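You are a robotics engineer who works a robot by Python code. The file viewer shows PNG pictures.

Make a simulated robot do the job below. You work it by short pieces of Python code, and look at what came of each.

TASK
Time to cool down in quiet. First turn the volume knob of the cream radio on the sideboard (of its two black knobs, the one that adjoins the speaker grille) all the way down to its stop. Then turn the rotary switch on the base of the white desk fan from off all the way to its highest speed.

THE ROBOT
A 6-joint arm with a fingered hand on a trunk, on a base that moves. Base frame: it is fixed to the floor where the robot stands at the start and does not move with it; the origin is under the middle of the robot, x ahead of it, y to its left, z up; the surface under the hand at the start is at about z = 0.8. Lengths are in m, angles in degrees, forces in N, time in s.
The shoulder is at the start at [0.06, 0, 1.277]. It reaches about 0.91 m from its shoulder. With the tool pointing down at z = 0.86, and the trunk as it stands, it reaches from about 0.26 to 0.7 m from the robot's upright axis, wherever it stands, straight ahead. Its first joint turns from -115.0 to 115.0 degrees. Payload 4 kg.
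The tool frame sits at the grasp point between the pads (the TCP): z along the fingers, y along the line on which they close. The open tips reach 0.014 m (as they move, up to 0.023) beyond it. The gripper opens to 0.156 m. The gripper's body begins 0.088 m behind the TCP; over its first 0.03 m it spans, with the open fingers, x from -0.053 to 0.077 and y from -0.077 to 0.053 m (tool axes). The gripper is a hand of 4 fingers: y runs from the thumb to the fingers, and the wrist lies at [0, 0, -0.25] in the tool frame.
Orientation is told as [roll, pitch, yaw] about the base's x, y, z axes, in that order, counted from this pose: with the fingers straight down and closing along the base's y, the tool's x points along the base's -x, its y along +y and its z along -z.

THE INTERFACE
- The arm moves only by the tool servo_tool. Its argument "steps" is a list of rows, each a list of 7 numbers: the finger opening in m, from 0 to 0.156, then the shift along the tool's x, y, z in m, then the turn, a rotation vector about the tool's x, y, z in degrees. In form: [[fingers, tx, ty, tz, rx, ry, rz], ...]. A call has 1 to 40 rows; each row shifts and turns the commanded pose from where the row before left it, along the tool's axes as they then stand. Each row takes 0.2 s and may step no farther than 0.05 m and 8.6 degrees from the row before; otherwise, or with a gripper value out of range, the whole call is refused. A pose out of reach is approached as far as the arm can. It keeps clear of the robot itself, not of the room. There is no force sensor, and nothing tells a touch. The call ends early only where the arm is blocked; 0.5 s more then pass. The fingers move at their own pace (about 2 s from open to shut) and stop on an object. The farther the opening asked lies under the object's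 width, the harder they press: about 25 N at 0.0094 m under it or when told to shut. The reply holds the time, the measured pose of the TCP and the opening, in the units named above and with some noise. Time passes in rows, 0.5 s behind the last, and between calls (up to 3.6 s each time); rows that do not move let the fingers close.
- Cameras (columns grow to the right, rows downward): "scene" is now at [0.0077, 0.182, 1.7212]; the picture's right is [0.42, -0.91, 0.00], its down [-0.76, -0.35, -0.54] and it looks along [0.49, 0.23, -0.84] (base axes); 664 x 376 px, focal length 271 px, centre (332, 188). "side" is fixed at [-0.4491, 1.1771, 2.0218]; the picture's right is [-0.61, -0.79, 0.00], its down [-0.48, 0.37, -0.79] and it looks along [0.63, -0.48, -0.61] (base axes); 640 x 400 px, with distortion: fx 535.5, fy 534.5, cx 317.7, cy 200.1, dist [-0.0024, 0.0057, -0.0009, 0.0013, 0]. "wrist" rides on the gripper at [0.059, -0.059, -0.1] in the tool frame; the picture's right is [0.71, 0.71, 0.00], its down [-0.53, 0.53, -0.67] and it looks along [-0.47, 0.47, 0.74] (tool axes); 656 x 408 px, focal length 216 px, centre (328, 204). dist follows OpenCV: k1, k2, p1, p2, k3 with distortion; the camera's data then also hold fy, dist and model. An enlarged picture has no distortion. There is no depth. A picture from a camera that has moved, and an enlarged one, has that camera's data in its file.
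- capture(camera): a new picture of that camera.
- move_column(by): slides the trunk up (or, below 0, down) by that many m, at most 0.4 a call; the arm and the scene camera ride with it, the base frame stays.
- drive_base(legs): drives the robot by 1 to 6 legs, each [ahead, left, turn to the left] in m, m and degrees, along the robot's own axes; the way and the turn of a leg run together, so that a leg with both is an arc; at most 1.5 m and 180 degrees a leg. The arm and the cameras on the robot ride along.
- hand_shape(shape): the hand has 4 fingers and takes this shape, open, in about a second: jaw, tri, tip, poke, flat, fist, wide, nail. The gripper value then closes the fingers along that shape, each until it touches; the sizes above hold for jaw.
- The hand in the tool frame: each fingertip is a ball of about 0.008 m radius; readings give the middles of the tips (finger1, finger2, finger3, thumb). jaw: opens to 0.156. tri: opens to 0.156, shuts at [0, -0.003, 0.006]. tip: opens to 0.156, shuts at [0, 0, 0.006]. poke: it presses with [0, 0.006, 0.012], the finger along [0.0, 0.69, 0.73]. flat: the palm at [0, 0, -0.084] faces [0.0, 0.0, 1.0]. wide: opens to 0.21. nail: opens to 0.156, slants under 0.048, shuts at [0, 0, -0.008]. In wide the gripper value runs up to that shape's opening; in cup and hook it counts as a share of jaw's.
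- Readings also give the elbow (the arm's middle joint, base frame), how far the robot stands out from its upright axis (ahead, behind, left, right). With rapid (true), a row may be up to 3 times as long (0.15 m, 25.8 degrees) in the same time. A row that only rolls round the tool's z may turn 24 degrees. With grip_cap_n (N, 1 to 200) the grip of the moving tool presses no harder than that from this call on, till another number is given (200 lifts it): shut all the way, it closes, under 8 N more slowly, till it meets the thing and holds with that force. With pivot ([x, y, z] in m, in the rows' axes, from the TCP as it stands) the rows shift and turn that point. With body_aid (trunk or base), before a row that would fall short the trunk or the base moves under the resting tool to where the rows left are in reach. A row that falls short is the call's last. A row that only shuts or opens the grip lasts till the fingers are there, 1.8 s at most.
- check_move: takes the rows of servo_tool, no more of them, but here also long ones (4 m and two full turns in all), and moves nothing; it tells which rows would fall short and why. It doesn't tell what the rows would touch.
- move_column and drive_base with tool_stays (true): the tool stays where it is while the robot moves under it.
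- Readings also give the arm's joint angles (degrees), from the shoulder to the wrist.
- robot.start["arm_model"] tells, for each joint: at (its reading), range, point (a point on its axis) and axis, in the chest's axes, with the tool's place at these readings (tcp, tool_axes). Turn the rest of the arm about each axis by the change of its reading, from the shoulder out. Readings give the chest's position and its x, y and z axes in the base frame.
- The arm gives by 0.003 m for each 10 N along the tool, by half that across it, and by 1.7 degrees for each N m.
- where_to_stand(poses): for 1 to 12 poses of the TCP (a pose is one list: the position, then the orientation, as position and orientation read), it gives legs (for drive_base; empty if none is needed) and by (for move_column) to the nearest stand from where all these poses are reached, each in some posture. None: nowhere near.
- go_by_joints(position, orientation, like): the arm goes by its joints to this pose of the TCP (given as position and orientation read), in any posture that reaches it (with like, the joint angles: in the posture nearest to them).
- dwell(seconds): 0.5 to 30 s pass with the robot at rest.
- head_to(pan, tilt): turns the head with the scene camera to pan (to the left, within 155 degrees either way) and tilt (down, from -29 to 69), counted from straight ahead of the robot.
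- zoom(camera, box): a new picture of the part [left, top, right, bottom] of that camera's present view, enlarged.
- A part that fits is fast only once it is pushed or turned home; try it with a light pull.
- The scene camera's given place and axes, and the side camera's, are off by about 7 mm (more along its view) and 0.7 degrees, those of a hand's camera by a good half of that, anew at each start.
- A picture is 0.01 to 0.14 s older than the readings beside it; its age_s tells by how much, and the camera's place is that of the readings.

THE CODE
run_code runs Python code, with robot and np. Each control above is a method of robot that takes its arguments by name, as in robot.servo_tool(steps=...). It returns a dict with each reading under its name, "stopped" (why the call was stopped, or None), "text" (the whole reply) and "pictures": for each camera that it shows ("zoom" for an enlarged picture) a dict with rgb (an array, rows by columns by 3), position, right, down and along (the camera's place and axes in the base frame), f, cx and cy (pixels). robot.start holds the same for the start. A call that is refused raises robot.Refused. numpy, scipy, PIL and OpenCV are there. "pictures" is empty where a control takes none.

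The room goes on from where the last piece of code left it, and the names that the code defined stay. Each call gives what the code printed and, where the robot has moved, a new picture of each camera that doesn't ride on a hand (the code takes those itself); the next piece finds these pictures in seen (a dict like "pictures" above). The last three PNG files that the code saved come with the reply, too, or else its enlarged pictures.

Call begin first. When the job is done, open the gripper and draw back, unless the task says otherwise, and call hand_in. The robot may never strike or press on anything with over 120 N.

Request:
begin()

```text
The code runs in /workdir/runs/start0.
time_s: 0.0
position: [0.5501, -0.1788, 1.1251]
orientation: [0.0, 0.0, 0.0]
width: 0.1557
shape: jaw
fingertips: [[0.0862, -0.0001, 0.0064], [0.0006, 0.0864, 0.0059], [-0.0857, -0.0005, 0.0067], [-0.0001, -0.0858, 0.0056]]
joint angles: [20.0, 33.1, 0.0, 86.7, 0.0, 60.2, -110.0]
elbow: [0.2504, -0.0679, 1.5194]
trunk travel left (down, up): [-0.832, 0.158]
robot x, y, heading: [-0.0015, 0.0027, 0.1]
stands out: [0.645, 0.316, 0.372, 0.372]
chest position: [0.0001, 0.0003, 1.277]
chest axes: [[1.0, 0.0, -0.0001], [0.0, 1.0, 0.0], [0.0001, 0.0, 1.0]]
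head pan, tilt: [24.7, 57.1]
at 0 s; pictures: scene, side
```

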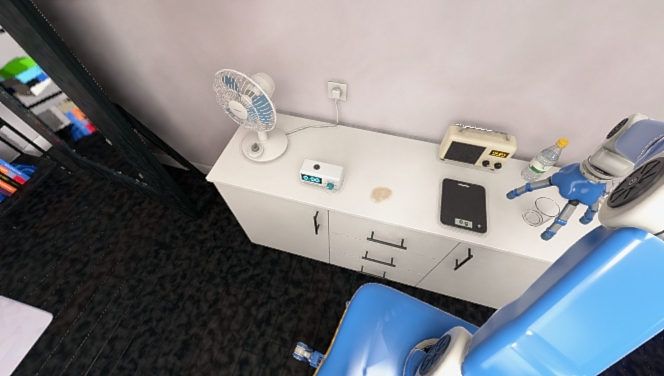

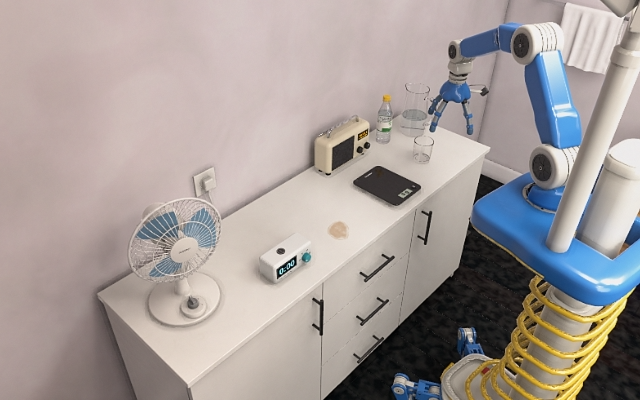

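```python
import numpy as np, cv2
from PIL import Image
print(robot.start.keys())
print(robot.start['arm_model'])
for k,p in robot.start['pictures'].items():
    print(k,{a:b for a,b in p.items() if a!='rgb'})
def save(p,name):
    Image.fromarray(p['rgb']).save(name)
z1=robot.zoom(camera='scene',box=[425,105,535,185]); save(z1['pictures']['zoom'],'z1.png')
z2=robot.zoom(camera='side',box=[295,105,395,185]); save(z2['pictures']['zoom'],'z2.png')
z3=robot.zoom(camera='side',box=[135,255,245,335]); save(z3['pictures']['zoom'],'z3.png')
print(z1['text'])
print({a:b for a,b in z1['pictures']['zoom'].items() if a!='rgb'})
```

```text
dict_keys(['stopped', 'text', 'time_s', 'position', 'orientation', 'width', 'shape', 'fingertips', 'joint angles', 'elbow', 'trunk travel left (down, up)', 'robot x, y, heading', 'stands out', 'chest position', 'chest axes', 'head pan, tilt', 'pictures', 'arm_model'])
{'at': [20.03, 33.07, 0.0, 86.71, 0.0, 60.21, -110.03], 'range': [[-112.0, 112.0], [-18.0, 155.0], [0.0, 0.0], [2.0, 147.0], [-164.0, 164.0], [-115.0, 115.0], [-172.0, 172.0]], 'point': [[0.0599, 0.0, -0.1], [0.0599, 0.0, 0.0], [0.1076, -0.0174, 0.078], [0.2476, -0.0685, 0.2401], [0.3559, -0.108, 0.2162], [0.5499, -0.1787, 0.098], [0.5499, -0.1787, 0.028]], 'axis': [[0.0001, 0.0, -1.0], [0.3426, 0.9395, 0.0], [0.0, 0.0, 0.0], [0.3426, 0.9395, 0.0], [0.8155, -0.2973, -0.4966], [0.3425, 0.9395, 0.0], [0.0002, -0.0001, -1.0]], 'slides': [False, False, False, False, False, False, False], 'tcp': [0.5499, -0.1787, -0.1523], 'tool_axes': [[-1.0, 0.0, -0.0002], [0.0, 1.0, -0.0001], [0.0002, -0.0001, -1.0]]}
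scene {'position': array([0.0077, 0.182 , 1.7212]), 'right': array([ 0.4186, -0.9082,  0.    ]), 'down': array([-0.7622, -0.3513, -0.5437]), 'along': array([ 0.4937,  0.2276, -0.8393]), 'f': 270.7, 'cx': 332.0, 'cy': 188.0, 'age_s': 0.029}
wrist {'position': array([ 0.492 , -0.2366,  1.2238]), 'right': array([-7.082e-01,  7.060e-01, -1.000e-04]), 'down': array([0.5251, 0.5269, 0.6683]), 'along': array([ 0.4719,  0.4733, -0.7439]), 'f': 216.4, 'cx': 328.0, 'cy': 204.0, 'age_s': 0.028}
side {'position': array([-0.4491,  1.1771,  2.0218]), 'right': array([-0.6108, -0.7918,  0.    ]), 'down': array([-0.4816,  0.3716, -0.7937]), 'along': array([ 0.6284, -0.4848, -0.6083]), 'f': 535.5, 'cx': 317.7, 'cy': 200.1, 'fy': 534.5, 'dist': array([-0.0024,  0.0057, -0.0009,  0.0013,  0.    ]), 'model': 'radial', 'age_s': 0.097}
4.70 times; it has an f, cx and cy of its own
{'position': array([0.0077, 0.182 , 1.7212]), 'right': array([ 0.4186, -0.9082,  0.    ]), 'down': array([-0.7622, -0.3513, -0.5437]), 'along': array([ 0.4937,  0.2276, -0.8393]), 'f': 1272.5, 'cx': -363.6, 'cy': 390.1, 'age_s': 0.029}
at 0 s; pictures: z1.png, z2.png, z3.png
```

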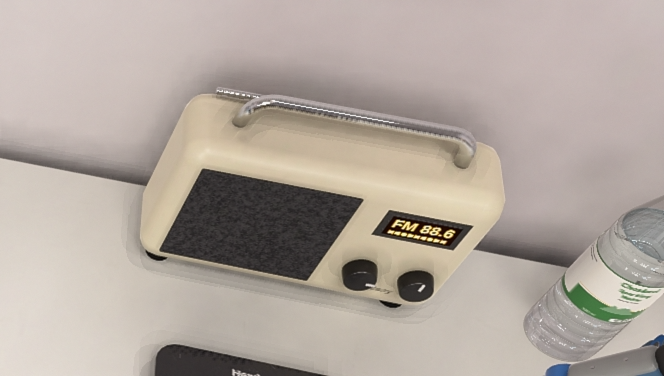

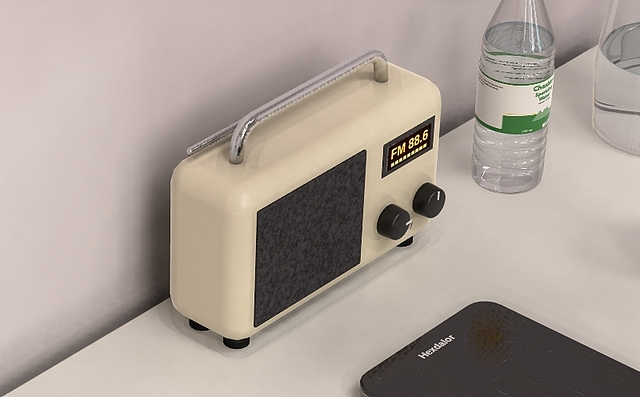

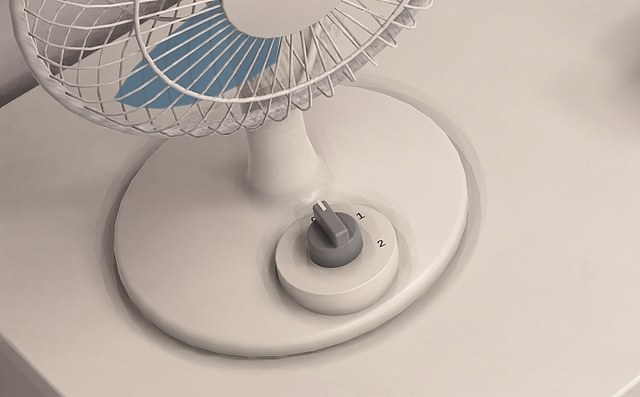

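```python
from scipy.spatial.transform import Rotation as Rot
def ray(p,u,v):
    f=p['f']; fy=p.get('fy',f)
    x=(u-p['cx'])/f; y=(v-p['cy'])/fy
    if 'dist' in p:
        K=np.array([[f,0,p['cx']],[0,fy,p['cy']],[0,0,1.]])
        x,y=cv2.undistortPoints(np.array([[[u,v]]],float),K,np.array(p['dist'],float))[0,0]
    d=np.array(p['along'])+x*np.array(p['right'])+y*np.array(p['down'])
    return np.array(p['position'],float),d/np.linalg.norm(d)
def tri(*obs):
    A=np.zeros((3,3));b=np.zeros(3);rs=[]
    for p,u,v in obs:
        o,d=ray(p,u,v);M=np.eye(3)-np.outer(d,d);A+=M;b+=M@o;rs.append((o,M))
    X=np.linalg.solve(A,b)
    return X.round(4),[round(float(np.linalg.norm(M@(X-o))),4) for o,M in rs]
def onz(p,u,v,z):
    o,d=ray(p,u,v);return (o+d*(z-o[2])/d[2]).round(4)
def proj(p,X):
    d=np.array(X)-np.array(p['position']);z=d@p['along']
    return np.array([p['cx']+p['f']*(d@p['right'])/z,p['cy']+p.get('fy',p['f'])*(d@p['down'])/z]).round(1)
Z1=z1['pictures']['zoom'];Z2=z2['pictures']['zoom'];Z3=z3['pictures']['zoom']
print('volknob face',tri((Z1,359,277),(Z2,399,224)))
print('tune face',tri((Z1,414,288),(Z2,435,202)))
print('grille TL',tri((Z1,202,169),(Z2,258,211)))
print('grille TR',tri((Z1,364,198),(Z2,367,150)))
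print('grille BL',tri((Z1,160,250),(Z2,254,327)))
print('grille BR',tri((Z1,308,281),(Z2,360,263)))
z4=robot.zoom(camera='scene',box=[205,100,315,175]);Z4=z4['pictures']['zoom'];save(Z4,'z4.png')
z5=robot.zoom(camera='scene',box=[195,55,325,175]);Z5=z5['pictures']['zoom'];save(Z5,'z5.png')
z6=robot.zoom(camera='side',box=[100,180,260,340]);Z6=z6['pictures']['zoom'];save(Z6,'z6.png')
```

```text
volknob face (array([ 0.9117, -0.1043,  0.8422]), [0.0113, 0.0113])
tune face (array([ 0.9173, -0.149 ,  0.844 ]), [0.0112, 0.0112])
grille TL (array([0.8974, 0.0587, 0.9221]), [0.0125, 0.0125])
grille TR (array([ 0.9205, -0.0716,  0.9205]), [0.0108, 0.0108])
grille BL (array([0.8999, 0.0574, 0.8119]), [0.0127, 0.0127])
grille BR (array([ 0.9216, -0.0731,  0.8101]), [0.0125, 0.0125])
at 0 s; pictures: z4.png, z5.png, z6.png
```

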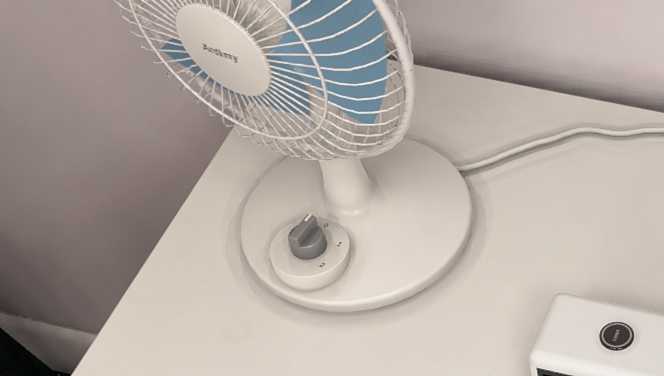

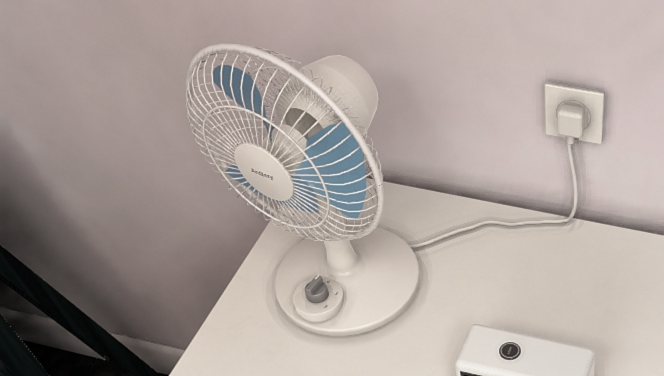

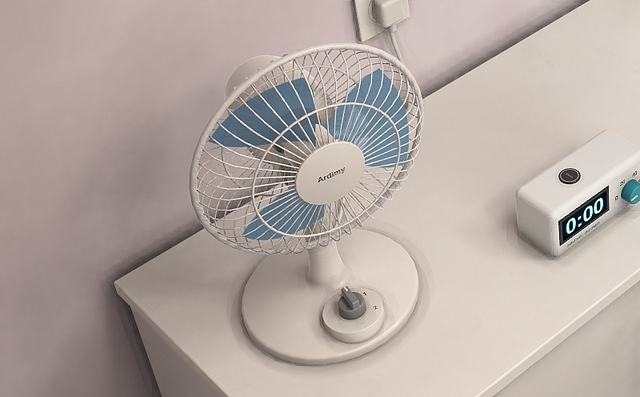

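```python
S=robot.start['pictures']['scene'];D=robot.start['pictures']['side']
print('fan knob tip',tri((Z4,308,216),(Z3,322,204)))
print('fan 1',tri((Z4,339,244),(Z3,360,216)))
print('fan 2',tri((Z4,322,265),(Z3,381,243)))
print('fan hub',tri((Z5,264,173),(Z6,331,174)))
print('corner FL',tri((S,206,178),(D,190,386)))
for n,uv in dict(FL=(206,178),F2=(330,208),F3=(460,240),F4=(550,262),B1=(285,115),B2=(430,140),sc1=(443,178),sc2=(485,187),sc3=(487,233),sc4=(440,223),bottle=(530,176),glass=(532,217)).items():
    print(n,onz(S,*uv,0.8))
for n,uv in dict(FL=(190,386),FR=(490,149),BL=(97,294),sc1=(353,182),sc2=(379,166),sc3=(421,186),sc4=(397,206),bottle=(383,140),glass=(421,160),jug=(414,130)).items():
    print(n,onz(D,*uv,0.8))
w=robot.capture(camera='wrist');W=w['pictures']['wrist'];save(W,'w.png')
```

```text
fan knob tip (array([0.6039, 0.8203, 0.8525]), [0.0125, 0.0125])
fan 1 (array([0.6069, 0.798 , 0.8242]), [0.0128, 0.0128])
fan 2 (array([0.5802, 0.798 , 0.8245]), [0.0127, 0.0127])
fan hub (array([0.578 , 0.8202, 1.0526]), [0.0114, 0.0114])
corner FL (array([0.3889, 0.9442, 0.7861]), [0.0077, 0.0077])
FL [0.3754 0.9279 0.8   ]
F2 [0.4626 0.4002 0.8   ]
F3 [ 0.5399 -0.0809  0.8   ]
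F4 [ 0.5881 -0.3773  0.8   ]
B1 [0.841  0.8204 0.8   ]
B2 [0.9754 0.1338 0.8   ]
sc1 [0.7875 0.0338 0.8   ]
sc2 [ 0.8143 -0.1309  0.8   ]
sc3 [ 0.6088 -0.1656  0.8   ]
sc4 [ 5.77e-01 -5.00e-04  8.00e-01]
bottle [ 0.9498 -0.2939  0.8   ]
glass [ 0.748  -0.3117  0.8   ]
FL [0.3884 0.9479 0.8   ]
FR [ 0.6477 -0.6002  0.8   ]
BL [0.8507 1.0264 0.8   ]
sc1 [0.8211 0.0223 0.8   ]
sc2 [ 0.8418 -0.1354  0.8   ]
sc3 [ 0.6395 -0.1691  0.8   ]
sc4 [ 0.6056 -0.0067  0.8   ]
bottle [ 0.9821 -0.2893  0.8   ]
glass [ 0.7681 -0.3039  0.8   ]
jug [ 0.9604 -0.4601  0.8   ]
at 0 s; pictures: w.png
```

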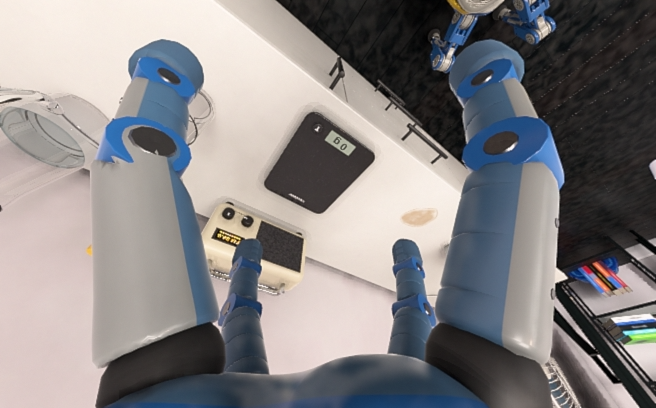

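```python
R0=np.diag([-1.,1,-1])
def o2R(o): return Rot.from_euler('xyz',o,degrees=True).as_matrix()@R0
def R2o(R): return Rot.from_matrix(R@R0.T).as_euler('xyz',degrees=True)
last={}
def upd(r,show=True):
    global last
    if 'position' in r: last=r
    if show: print({k:r[k] for k in ['stopped','time_s','position','orientation','width','joint angles'] if k in r})
    return r
r=upd(robot.hand_shape(shape='tip'));print(r['text'])
r=upd(robot.servo_tool(steps=[[0.04,0,0,0,0,0,0]]*2));print(r['text'])
z=robot.zoom(camera='side',box=[405,50,515,150]);save(z['pictures']['zoom'],'a.png')
z=robot.zoom(camera='scene',box=[480,110,664,260]);save(z['pictures']['zoom'],'b.png')
w=robot.capture(camera='wrist');save(w['pictures']['wrist'],'w.png')
```

```text
{'stopped': None, 'time_s': 0.9, 'position': [0.5499, -0.1788, 1.1252], 'orientation': [0.0, 0.0, 0.0], 'width': 0.1558, 'joint angles': [20.0, 33.1, 0.0, 86.7, 0.0, 60.2, -110.0]}
time_s: 0.9
position: [0.5499, -0.1788, 1.1252]
orientation: [0.0, 0.0, 0.0]
width: 0.1558
shape: tip
fingertips: [[0.1115, -0.0001, -0.0085], [0.0006, 0.0864, 0.0059], [-0.1109, -0.0002, -0.0089], [-0.0001, -0.0858, 0.0056]]
joint angles: [20.0, 33.1, 0.0, 86.7, 0.0, 60.2, -110.0]
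elbow: [0.2504, -0.0679, 1.5194]
trunk travel left (down, up): [-0.832, 0.158]
robot x, y, heading: [-0.0015, 0.0027, 0.1]
stands out: [0.672, 0.316, 0.372, 0.372]
chest position: [0.0, 0.0003, 1.277]
chest axes: [[1.0, 0.0, 0.0], [0.0, 1.0, 0.0], [0.0, 0.0, 1.0]]
head pan, tilt: [24.7, 57.1]
{'stopped': None, 'time_s': 4.0, 'position': [0.55, -0.1788, 1.1251], 'orientation': [0.0, 0.0, 0.0], 'width': 0.04, 'joint angles': [20.0, 33.1, 0.0, 86.7, 0.0, 60.2, -110.0]}
time_s: 4.0
position: [0.55, -0.1788, 1.1251]
orientation: [0.0, 0.0, 0.0]
width: 0.04
shape: tip
fingertips: [[0.114, -0.0006, -0.0116], [0.0, 0.0268, 0.0055], [-0.114, -0.0007, -0.0111], [0.0001, -0.0273, 0.0064]]
joint angles: [20.0, 33.1, 0.0, 86.7, 0.0, 60.2, -110.0]
elbow: [0.2504, -0.0679, 1.5194]
joints allow a turn about the tool's z of: [280.0, -60.0]
trunk travel left (down, up): [-0.832, 0.158]
robot x, y, heading: [-0.0015, 0.0027, 0.1]
stands out: [0.675, 0.316, 0.372, 0.372]
chest position: [0.0, 0.0003, 1.277]
chest axes: [[1.0, 0.0, 0.0], [0.0, 1.0, 0.0], [0.0, 0.0, 1.0]]
head pan, tilt: [24.7, 57.1]
at 4 s; pictures: scene, side, a.png, b.png, w.png
```

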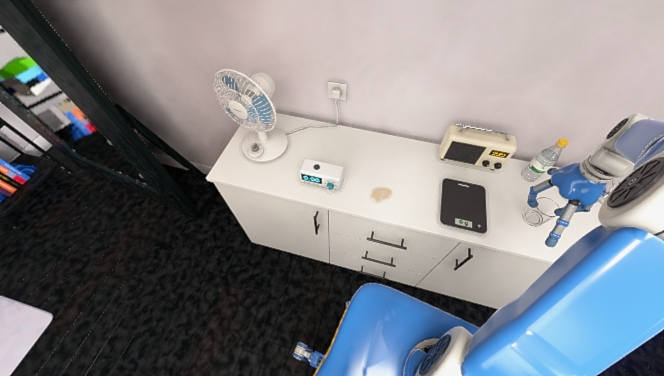

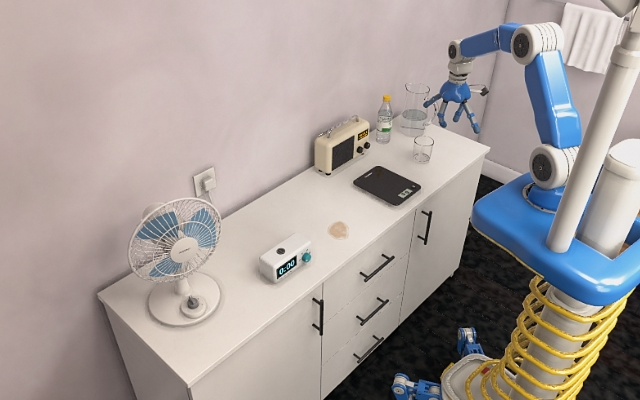

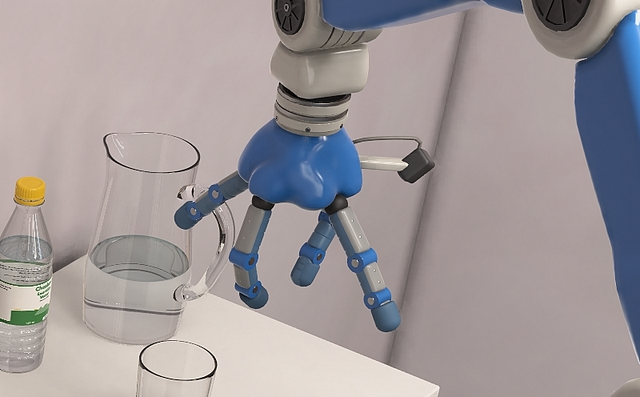

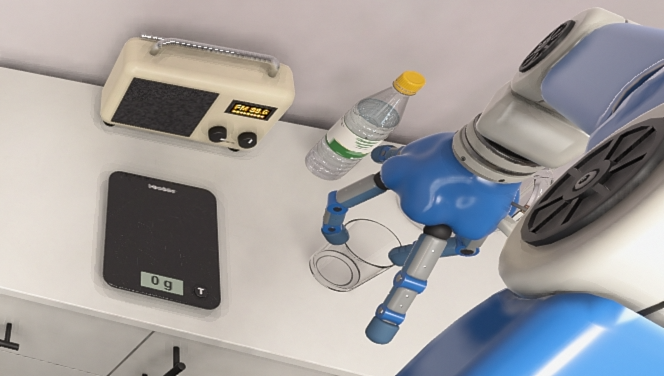

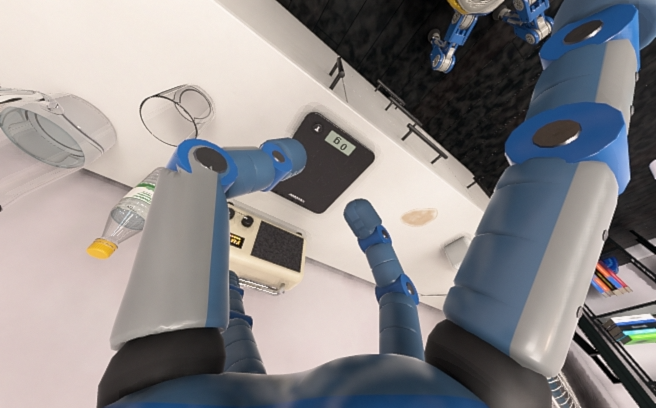

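```python
def shots(tag):
    z=robot.zoom(camera='side',box=[405,50,515,150]);a=z['pictures']['zoom']
    z=robot.zoom(camera='scene',box=[490,140,630,250]);b=z['pictures']['zoom']
    w=robot.capture(camera='wrist')['pictures']['wrist']
    store[tag]=(a,b,w,dict(last))
    im=Image.new('RGB',(1320,810));im.paste(Image.fromarray(a['rgb']),(0,0));im.paste(Image.fromarray(b['rgb']),(650,0));im.paste(Image.fromarray(w['rgb']),(0,400))
    im.save(tag+'.png')
store={}
r=upd(robot.hand_shape(shape='tri'));print(r['fingertips'])
r=upd(robot.servo_tool(steps=[[0.03,0,0,0,0,0,0]]*2));print(r['fingertips']);shots('tri')
r=upd(robot.hand_shape(shape='poke'));print(r['fingertips']);shots('poke')
r=upd(robot.hand_shape(shape='jaw'));print(r['fingertips'])
r=upd(robot.servo_tool(steps=[[0.03,0,0,0,0,0,0]]*2));print(r['fingertips']);shots('jaw')
print(onz(S,297,350,0.1),onz(S,297,350,0.2),onz(S,365,285,1.1),onz(S,365,285,1.05))
```

```text
{'stopped': None, 'time_s': 5.0, 'position': [0.5499, -0.1788, 1.1251], 'orientation': [0.0, 0.0, 0.0], 'width': 0.1488, 'joint angles': [20.0, 33.1, 0.0, 86.7, 0.0, 60.2, -110.0]}
[[0.0864, 0.0001, 0.0065], [-0.0001, 0.085, 0.0067], [-0.0868, 0.0001, 0.0056], [-0.0002, -0.0842, 0.007]]
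{'stopped': None, 'time_s': 8.0, 'position': [0.5499, -0.1788, 1.1251], 'orientation': [0.0, 0.0, 0.0], 'width': 0.0287, 'joint angles': [20.0, 33.1, 0.0, 86.7, 0.0, 60.2, -110.0]}
[[0.0212, -0.0001, 0.0061], [0.0002, 0.0216, 0.0055], [-0.0213, -0.0005, 0.0055], [-0.0002, -0.023, 0.0062]]
{'stopped': None, 'time_s': 9.6, 'position': [0.5499, -0.1788, 1.1252], 'orientation': [0.0, 0.0, 0.0], 'width': 0.0001, 'joint angles': [20.0, 33.1, 0.0, 86.7, 0.0, 60.2, -110.0]}
[[0.0194, -0.0001, -0.0286], [-0.0003, 0.022, -0.0282], [-0.0209, 0.0011, -0.0309], [0.0002, 0.005, 0.0039]]
{'stopped': None, 'time_s': 10.5, 'position': [0.5499, -0.1788, 1.1251], 'orientation': [0.0, 0.0, 0.0], 'width': 0.1489, 'joint angles': [20.0, 33.1, 0.0, 86.7, 0.0, 60.2, -110.0]}
[[0.0827, -0.0002, 0.0076], [0.0005, 0.0807, 0.0066], [-0.082, 0.0004, 0.007], [0.0001, -0.0835, 0.0072]]
{'stopped': None, 'time_s': 13.9, 'position': [0.5499, -0.1788, 1.1251], 'orientation': [0.0, 0.0, 0.0], 'width': 0.0286, 'joint angles': [20.0, 33.1, 0.0, 86.7, 0.0, 60.2, -110.0]}
[[0.0157, -0.0003, 0.0038], [0.0, 0.0159, 0.0047], [-0.0164, 0.0003, 0.0043], [-0.0001, -0.0202, 0.0053]]
[-0.0154  0.3696  0.1   ] [-0.0139  0.3581  0.2   ] [0.1709 0.1766 1.1   ] [0.184  0.1762 1.05  ]
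at 14 s; pictures: scene, side, tri.png, poke.png, jaw.png
```

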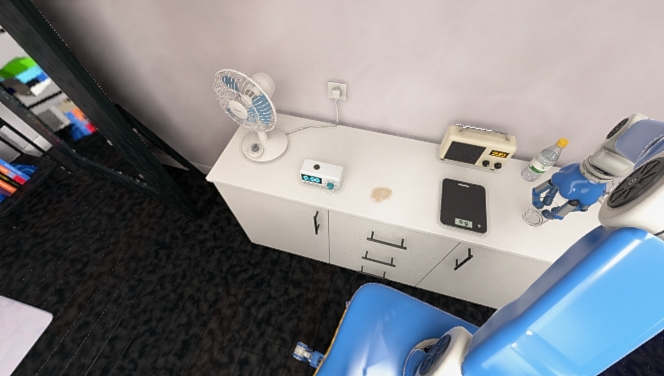

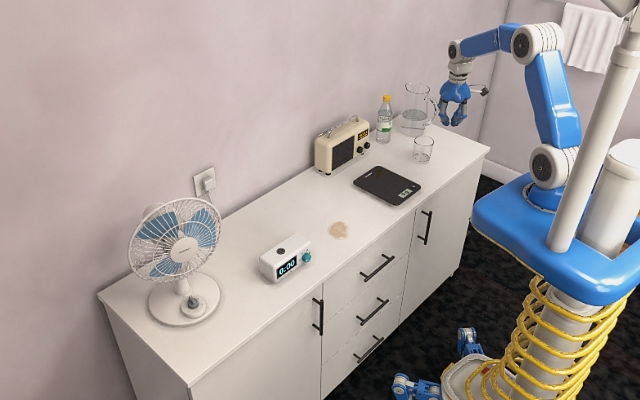

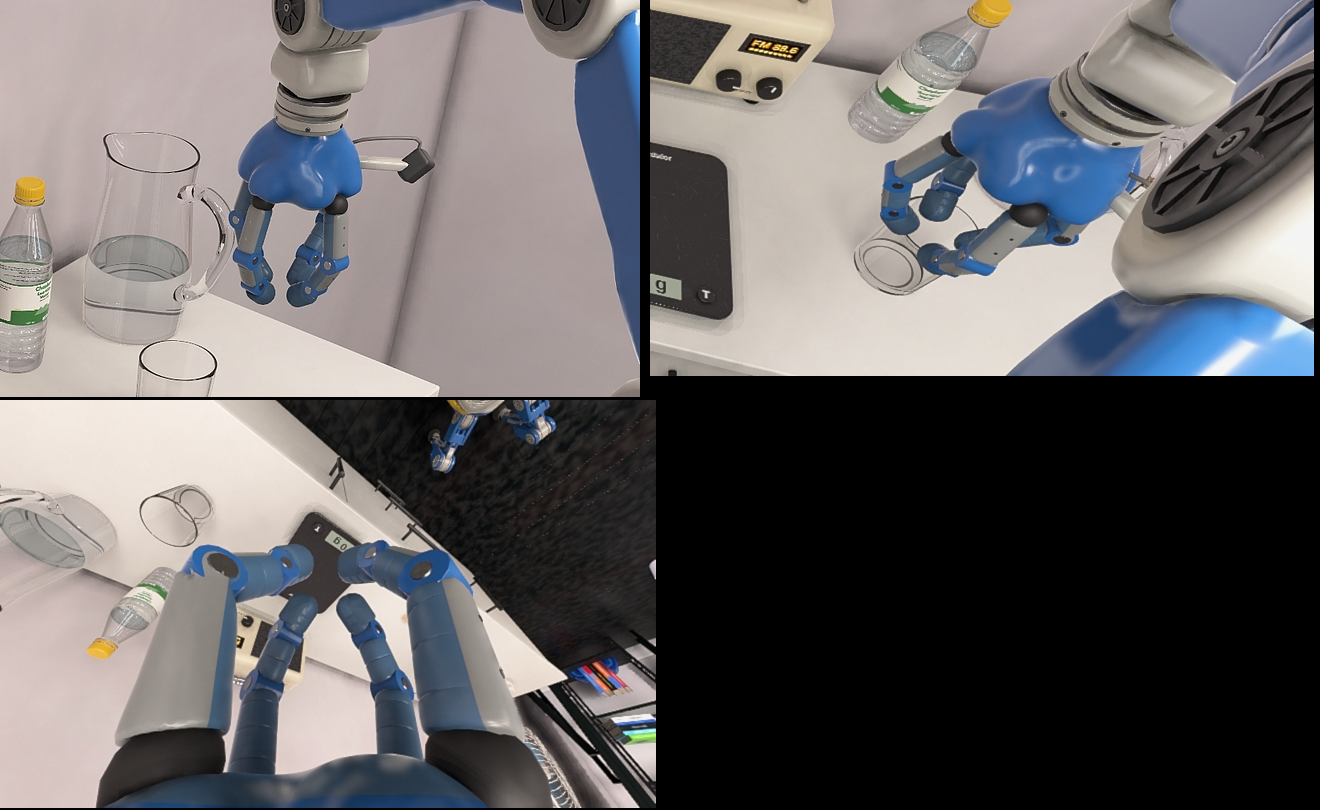

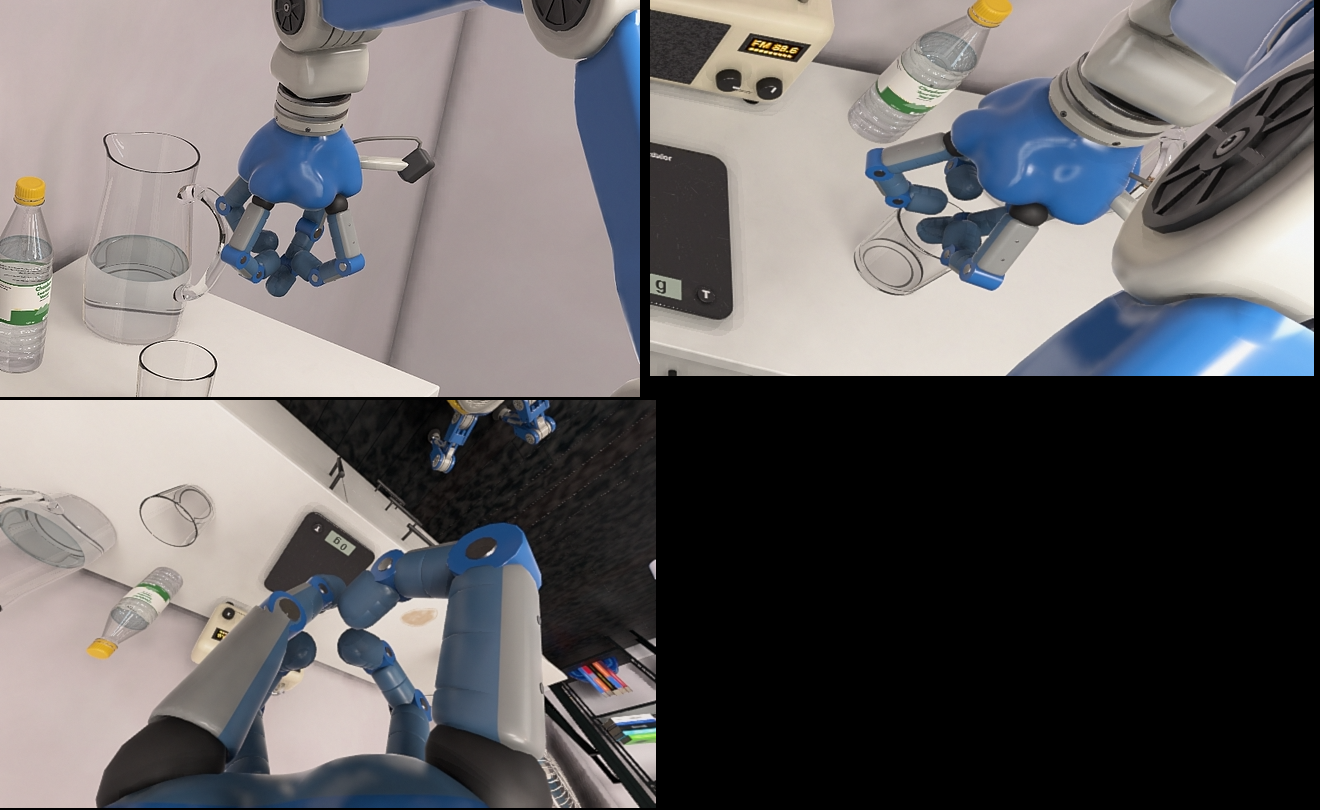

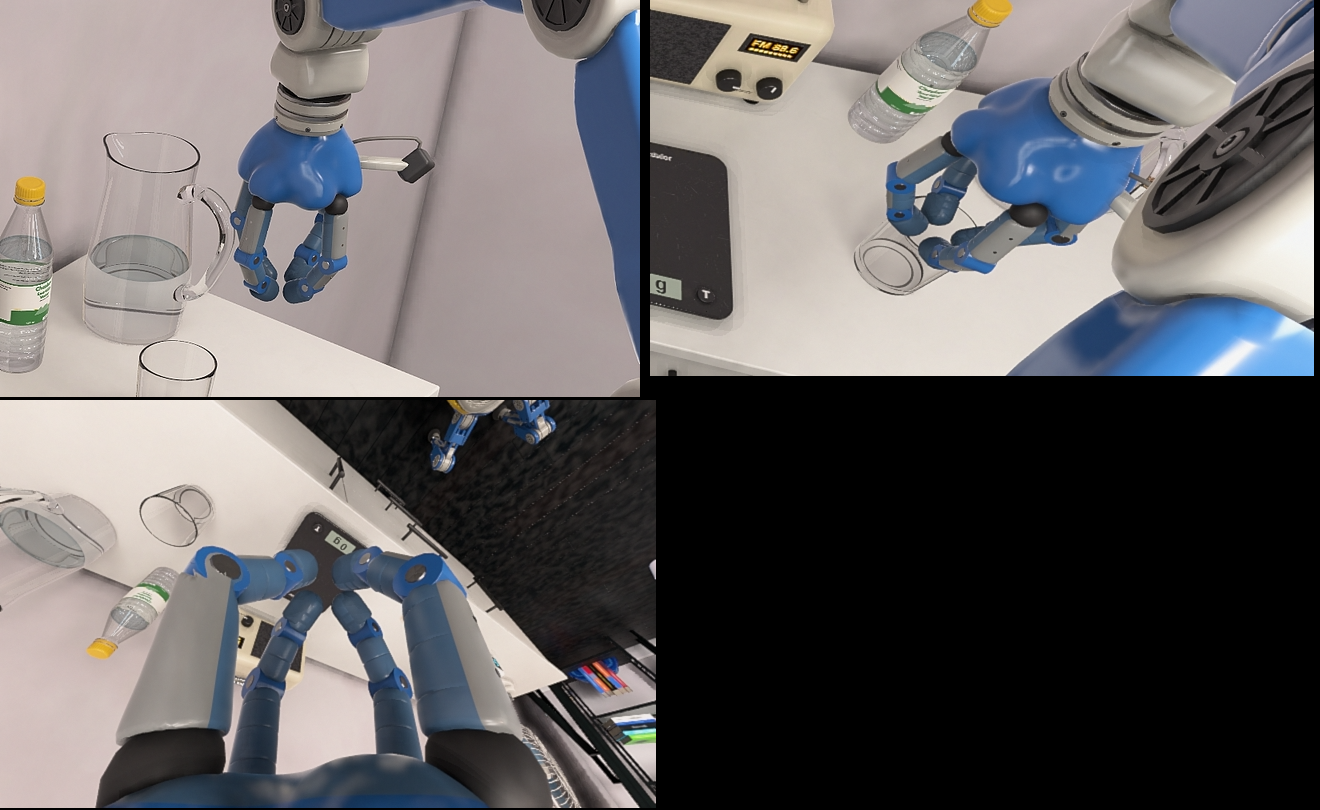

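```python
r=upd(robot.drive_base(legs=[[0,0,9.5],[0.03,-0.15,0]]));print(r['text'])
r=upd(robot.head_to(pan=-20,tilt=69),False)
```

```text
{'stopped': None, 'time_s': 18.5, 'position': [0.6245, -0.2276, 1.1264], 'orientation': [0.0, 0.0, 9.4], 'width': 0.0301, 'joint angles': [20.0, 33.0, 0.0, 86.8, 0.0, 60.2, -110.0]}
time_s: 18.5
position: [0.6245, -0.2276, 1.1264]
orientation: [0.0, 0.0, 9.4]
width: 0.0301
shape: jaw
fingertips: [[0.0229, 0.0001, 0.0063], [0.0004, 0.0219, 0.0058], [-0.0222, 0.0002, 0.0065], [0.0, -0.0238, 0.0058]]
joint angles: [20.0, 33.0, 0.0, 86.8, 0.0, 60.2, -110.0]
elbow: [0.3101, -0.1701, 1.5172]
trunk travel left (down, up): [-0.832, 0.158]
robot x, y, heading: [0.0524, -0.1407, 9.4]
stands out: [0.614, 0.325, 0.371, 0.372]
chest position: [0.0533, -0.1427, 1.2772]
chest axes: [[0.9864, 0.1643, 0.0003], [-0.1643, 0.9864, 0.001], [-0.0001, -0.001, 1.0]]
head pan, tilt: [24.7, 57.1]
at 20 s; pictures: scene, side
```

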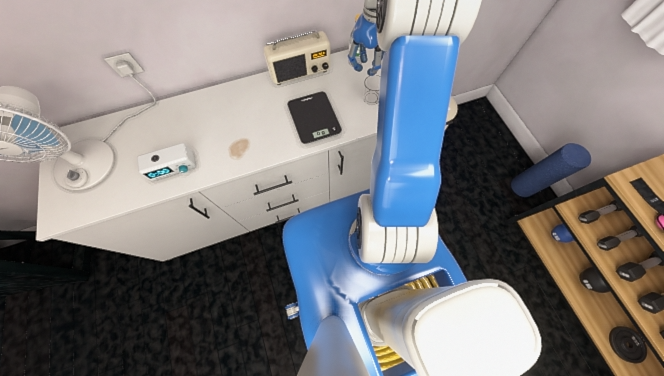

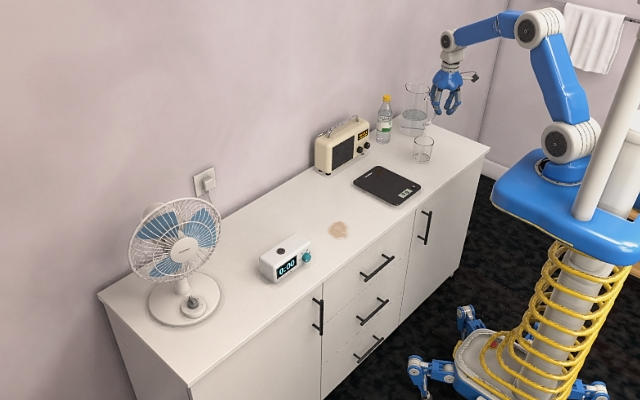

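```python
def cur():
    return np.array(last['position'],float),o2R(last['orientation'])
def rows_to(p0,Ra,p1,Rb,w,ds=0.02,da=6,n=None):
    rv=Rot.from_matrix(Ra.T@Rb).as_rotvec()
    if n is None: n=int(max(1,np.ceil(np.linalg.norm(p1-p0)/ds),np.ceil(np.degrees(np.linalg.norm(rv))/da)))
    rows=[];R=Ra.copy();dR=Rot.from_rotvec(rv/n).as_matrix()
    for i in range(n):
        rows.append([w,*(R.T@((p1-p0)/n)),*np.degrees(rv/n)]);R=R@dR
    return [[float(x) for x in r] for r in rows]
def run_rows(rows,show=True,**kw):
    for i in range(0,len(rows),40):
        r=upd(robot.servo_tool(steps=rows[i:i+40],**kw),False)
        if r['stopped']: print('STOPPED',r['text']);break
    if show: upd(r)
    return r
def move(p,R,w,ds=0.02,da=6,show=True,**kw):
    p0,Ra=cur();return run_rows(rows_to(p0,Ra,np.array(p,float),R,w,ds,da),show,**kw)
def chk(p,R,w=0.03):
    p0,Ra=cur();print(robot.check_move(steps=rows_to(p0,Ra,np.array(p,float),R,w,0.05,8))['text'])
def Rtool(yaw,el,roll=0):
    # z: heading yaw, el degrees below horizontal; roll 0 = camera straight on top; + = clockwise seen from behind
    a=np.radians(yaw);e=np.radians(el)
    z=np.array([np.cos(a)*np.cos(e),np.sin(a)*np.cos(e),-np.sin(e)])
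    left=np.array([-np.sin(a),np.cos(a),0]);up=np.cross(z,left)
    # camera dir (x-y)/sqrt2 = up ; (x+y)/sqrt2 = z x up
    s=np.cross(z,up)
    x=(up+s)/np.sqrt(2);y=(s-up)/np.sqrt(2)
    return np.column_stack([x,y,z])@Rot.from_euler('z',roll,degrees=True).as_matrix()
print(np.linalg.det(Rtool(9.5,45)))
r=run_rows([[0.03,0,0,0,0,0,15]]*15)
print(cur()[1].round(2),Rtool(9.5,90).round(2))
chk([0.76,-0.13,1.0],Rtool(9.5,45))
```

```text
1.0
{'stopped': None, 'time_s': 23.4, 'position': [0.6261, -0.2266, 1.1257], 'orientation': [0.0, 0.0, 144.3], 'width': 0.0301, 'joint angles': [20.1, 32.9, 0.0, 86.9, 0.0, 60.1, 115.1]}
[[ 0.81 -0.58  0.  ]
 [-0.58 -0.81  0.  ]
 [ 0.    0.   -1.  ]] [[ 0.81 -0.58  0.  ]
 [-0.58 -0.81  0.  ]
 [ 0.   -0.   -1.  ]]
every row is in reach
fingertips at the last pose, as now bent (base frame): [[0.777, -0.143, 1.006], [0.755, -0.146, 0.984], [0.749, -0.116, 0.984], [0.771, -0.111, 1.006]]
at 23 s; pictures: scene, side
```

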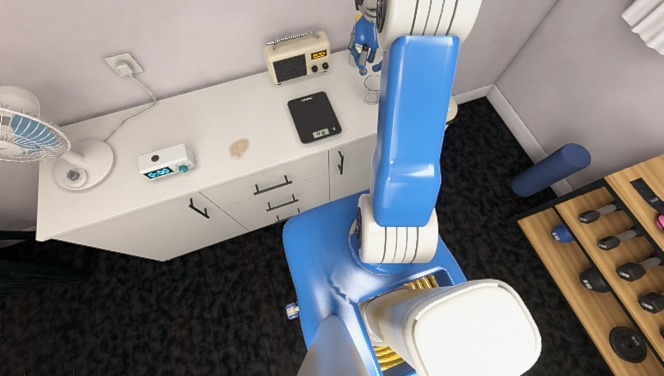

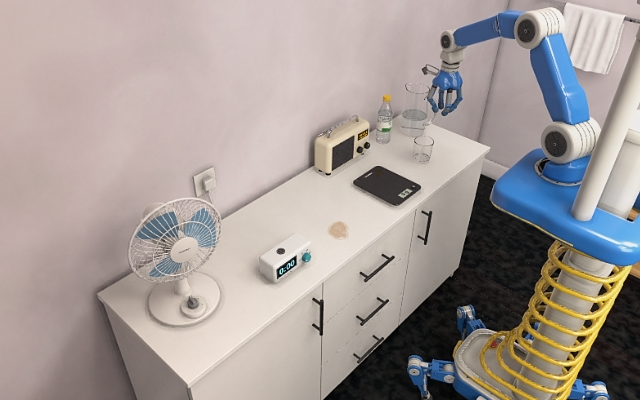

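```python
from scipy.optimize import least_squares
AM=robot.start['arm_model'];IDX=[0,1,3,4,5,6]
def fk(q,chest=None,pts=False):
    if chest is None: chest=(np.array(last['chest position']),np.array(last['chest axes']).T)
    R=np.eye(3);t=np.zeros(3);P=[]
    for i in IDX:
        a=np.array(AM['axis'][i]);a=a/np.linalg.norm(a);p=np.array(AM['point'][i])
        P.append(chest[0]+chest[1]@(R@p+t))
        Ri=Rot.from_rotvec(a*np.radians(q[i]-AM['at'][i])).as_matrix()
        t=R@(p-Ri@p)+t;R=R@Ri
    pos=chest[0]+chest[1]@(R@np.array(AM['tcp'])+t);Rt=chest[1]@R@np.array(AM['tool_axes']).T
    return (pos,Rt,P) if pts else (pos,Rt)
def ik(p,R,q0,chest=None):
    def full(x): q=np.zeros(7);q[IDX]=x;return q
    def res(x):
        a,b=fk(full(x),chest);return np.r_[(a-p)*100,Rot.from_matrix(b.T@R).as_rotvec()*30]
    s=least_squares(res,np.array(q0,float)[IDX]);return full(s.x).round(1),round(s.cost,4)
print(fk(last['joint angles']),cur())
C=np.array(last['chest axes']).T
for dz in [0,-0.1,-0.2,-0.3]:
    ch=(np.array(last['chest position'])+[0,0,dz],C)
    for p,el in [([0.90,-0.105,0.842],15),([0.90,-0.105,0.842],30),([0.78,-0.13,0.96],20)]:
        print(dz,p,el,ik(np.array(p),Rtool(9.5,el),[10,60,0,70,0,-30,115],ch))
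```

```text
(array([ 0.62572794, -0.22782665,  1.12515209]), array([[ 8.11632546e-01, -5.84148684e-01,  1.55737333e-03],
       [-5.84148919e-01, -8.11633786e-01, -3.55992311e-04],
       [ 1.42244567e-03, -6.66197233e-04, -9.99998816e-01]])) (array([ 0.6261, -0.2266,  1.1257]), array([[ 0.81208353, -0.58354121,  0.        ],
       [-0.58354121, -0.81208353,  0.        ],
       [ 0.        ,  0.        , -1.        ]]))
0 [0.9, -0.105, 0.842] 15 (array([ 10.8, 112. ,   0. ,  22.7, -20.7, -31.1, 150.1]), np.float64(0.0))
0 [0.9, -0.105, 0.842] 30 (array([ 10.4,  99.7,   0. ,  35.3, -32.2, -17.1, 160.8]), np.float64(0.0))
0 [0.78, -0.13, 0.96] 20 (array([ 14.4,  66.1,   0. ,  96.8, -16.9, -53.5, 140.2]), np.float64(0.0))
-0.1 [0.9, -0.105, 0.842] 15 (array([ 10.8,  85. ,   0. ,  58.8, -16.6, -39.7, 145.1]), np.float64(0.0))
-0.1 [0.9, -0.105, 0.842] 30 (array([ 10.4,  78.6,   0. ,  59.3, -27.8, -19.6, 156.1]), np.float64(0.0))
-0.1 [0.78, -0.13, 0.96] 20 (array([ 14.4,  49.7,   0. , 106.2, -18.7, -46.9, 143. ]), np.float64(0.0))
-0.2 [0.9, -0.105, 0.842] 15 (array([ 10.8,  68.3,   0. ,  73.1, -17.4, -37.5, 146.1]), np.float64(0.0))
-0.2 [0.9, -0.105, 0.842] 30 (array([ 10.4,  63.7,   0. ,  69.9, -34.8, -15.9, 163.5]), np.float64(0.0))
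-0.2 [0.78, -0.13, 0.96] 20 (array([ 14.4,  34.6,   0. , 110.5, -23. , -36.8, 148.7]), np.float64(0.0))
-0.3 [0.9, -0.105, 0.842] 15 (array([ 10.8,  54.6,   0. ,  80.1, -20.7, -31.1, 150.1]), np.float64(0.0))
-0.3 [0.9, -0.105, 0.842] 30 (array([ 10.4,  51.8,   0. ,  73.5, -61.3, -10.3, 190.7]), np.float64(0.0))
-0.3 [0.78, -0.13, 0.96] 20 (array([ 14.4,  22.1,   0. , 109.5, -33.8, -24.8, 161.3]), np.float64(0.0))
at 23 s; pictures: none, as the robot has not moved
```

```python
r=upd(robot.move_column(by=-0.13,tool_stays=True))
p=np.array([0.72,-0.17,1.10]);R=Rtool(9.5,15,-10)
q,c=ik(p,R,[10,40,0,100,0,-40,115]);print(q,c)
r=upd(robot.go_by_joints(position=p.tolist(),orientation=R2o(R).tolist(),like=q.tolist()))
r=upd(robot.head_to(pan=-18,tilt=45),False)
w=robot.capture(camera='wrist')['pictures']['wrist'];save(w,'w.png')
```

```text
{'stopped': None, 'time_s': 26.0, 'position': [0.6256, -0.2272, 1.1243], 'orientation': [-0.1, 0.1, 144.5], 'width': 0.0301, 'joint angles': [20.1, 26.4, 0.0, 74.7, 0.0, 78.7, 114.9]}
[ 21.4  20.    0.  123.7 -31.7 -42.2 143.8] 0.0
{'stopped': None, 'time_s': 29.3, 'position': [0.7196, -0.1707, 1.1006], 'orientation': [-64.9, 52.3, 119.6], 'width': 0.0301, 'joint angles': [21.3, 20.0, 0.0, 123.7, -31.3, -42.1, 143.5]}
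at 31 s; pictures: scene, side, w.png
```

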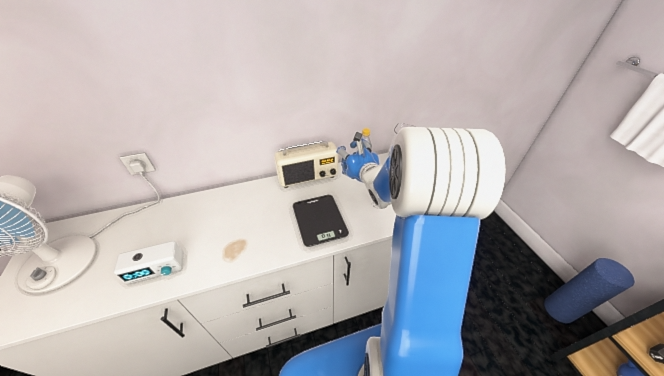

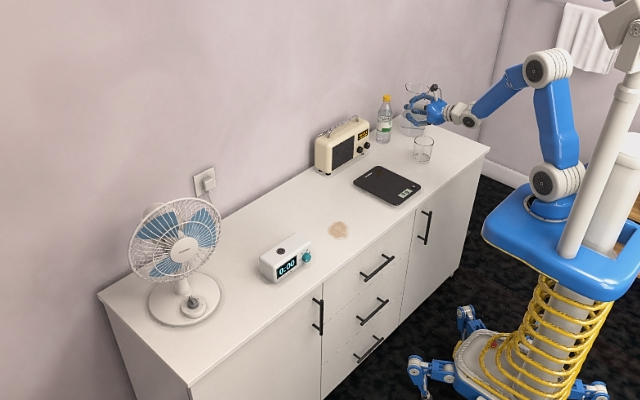

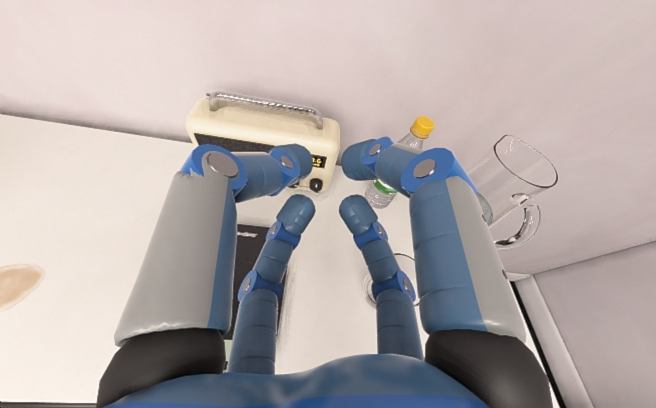

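```python
views={}
def wz(X,half=55,cam='wrist',base=None):
    if base is None: base=robot.capture(camera=cam)['pictures'][cam]
    u,v=proj(base,X);H,Wd=base['rgb'].shape[:2]
    hh=half*H/Wd
    u=min(max(u,half),Wd-half);v=min(max(v,hh),H-hh)
    z=robot.zoom(camera=cam,box=[float(u-half),float(v-hh),float(u+half),float(v+hh)])['pictures']['zoom']
    return base,z
def sheet(ps,name,cols=2):
    ims=[p['rgb'] if isinstance(p,dict) else p for p in ps]
    w=max(i.shape[1] for i in ims);h=max(i.shape[0] for i in ims);rows=(len(ims)+cols-1)//cols
    im=Image.new('RGB',(w*cols,h*rows))
    for k,i in enumerate(ims): im.paste(Image.fromarray(i),((k%cols)*w,(k//cols)*h))
    im.save(name)
K0=np.array([0.905,-0.105,0.842])
for tag,p,R in [('a',[0.77,-0.14,0.98],Rtool(9.5,10,0)),('b',[0.80,-0.05,0.92],Rtool(-5,10,0)),('c',[0.82,-0.15,0.90],Rtool(14,10,0))]:
    move(p,R,0.09)
    b,z=wz(K0+[0.01,-0.015,0.01],half=80);views[tag]=(b,z,dict(last));sheet([b,z],tag+'.png')
```

```text
{'stopped': None, 'time_s': 32.5, 'position': [0.769, -0.1389, 0.9783], 'orientation': [-75.9, 44.0, 109.6], 'width': 0.0891, 'joint angles': [16.3, 46.9, 0.0, 110.8, -19.4, -58.8, 142.5]}
{'stopped': None, 'time_s': 34.4, 'position': [0.8023, -0.0482, 0.9219], 'orientation': [-76.0, 44.0, 95.1], 'width': 0.0889, 'joint angles': [-3.5, 59.3, 0.0, 97.9, 20.5, -58.5, 127.2]}
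{'stopped': None, 'time_s': 36.0, 'position': [0.8197, -0.15, 0.9001], 'orientation': [-76.1, 44.2, 113.6], 'width': 0.0889, 'joint angles': [19.1, 64.7, 0.0, 91.0, -27.7, -58.1, 146.2]}
at 36 s; pictures: scene, side, a.png, b.png, c.png
```

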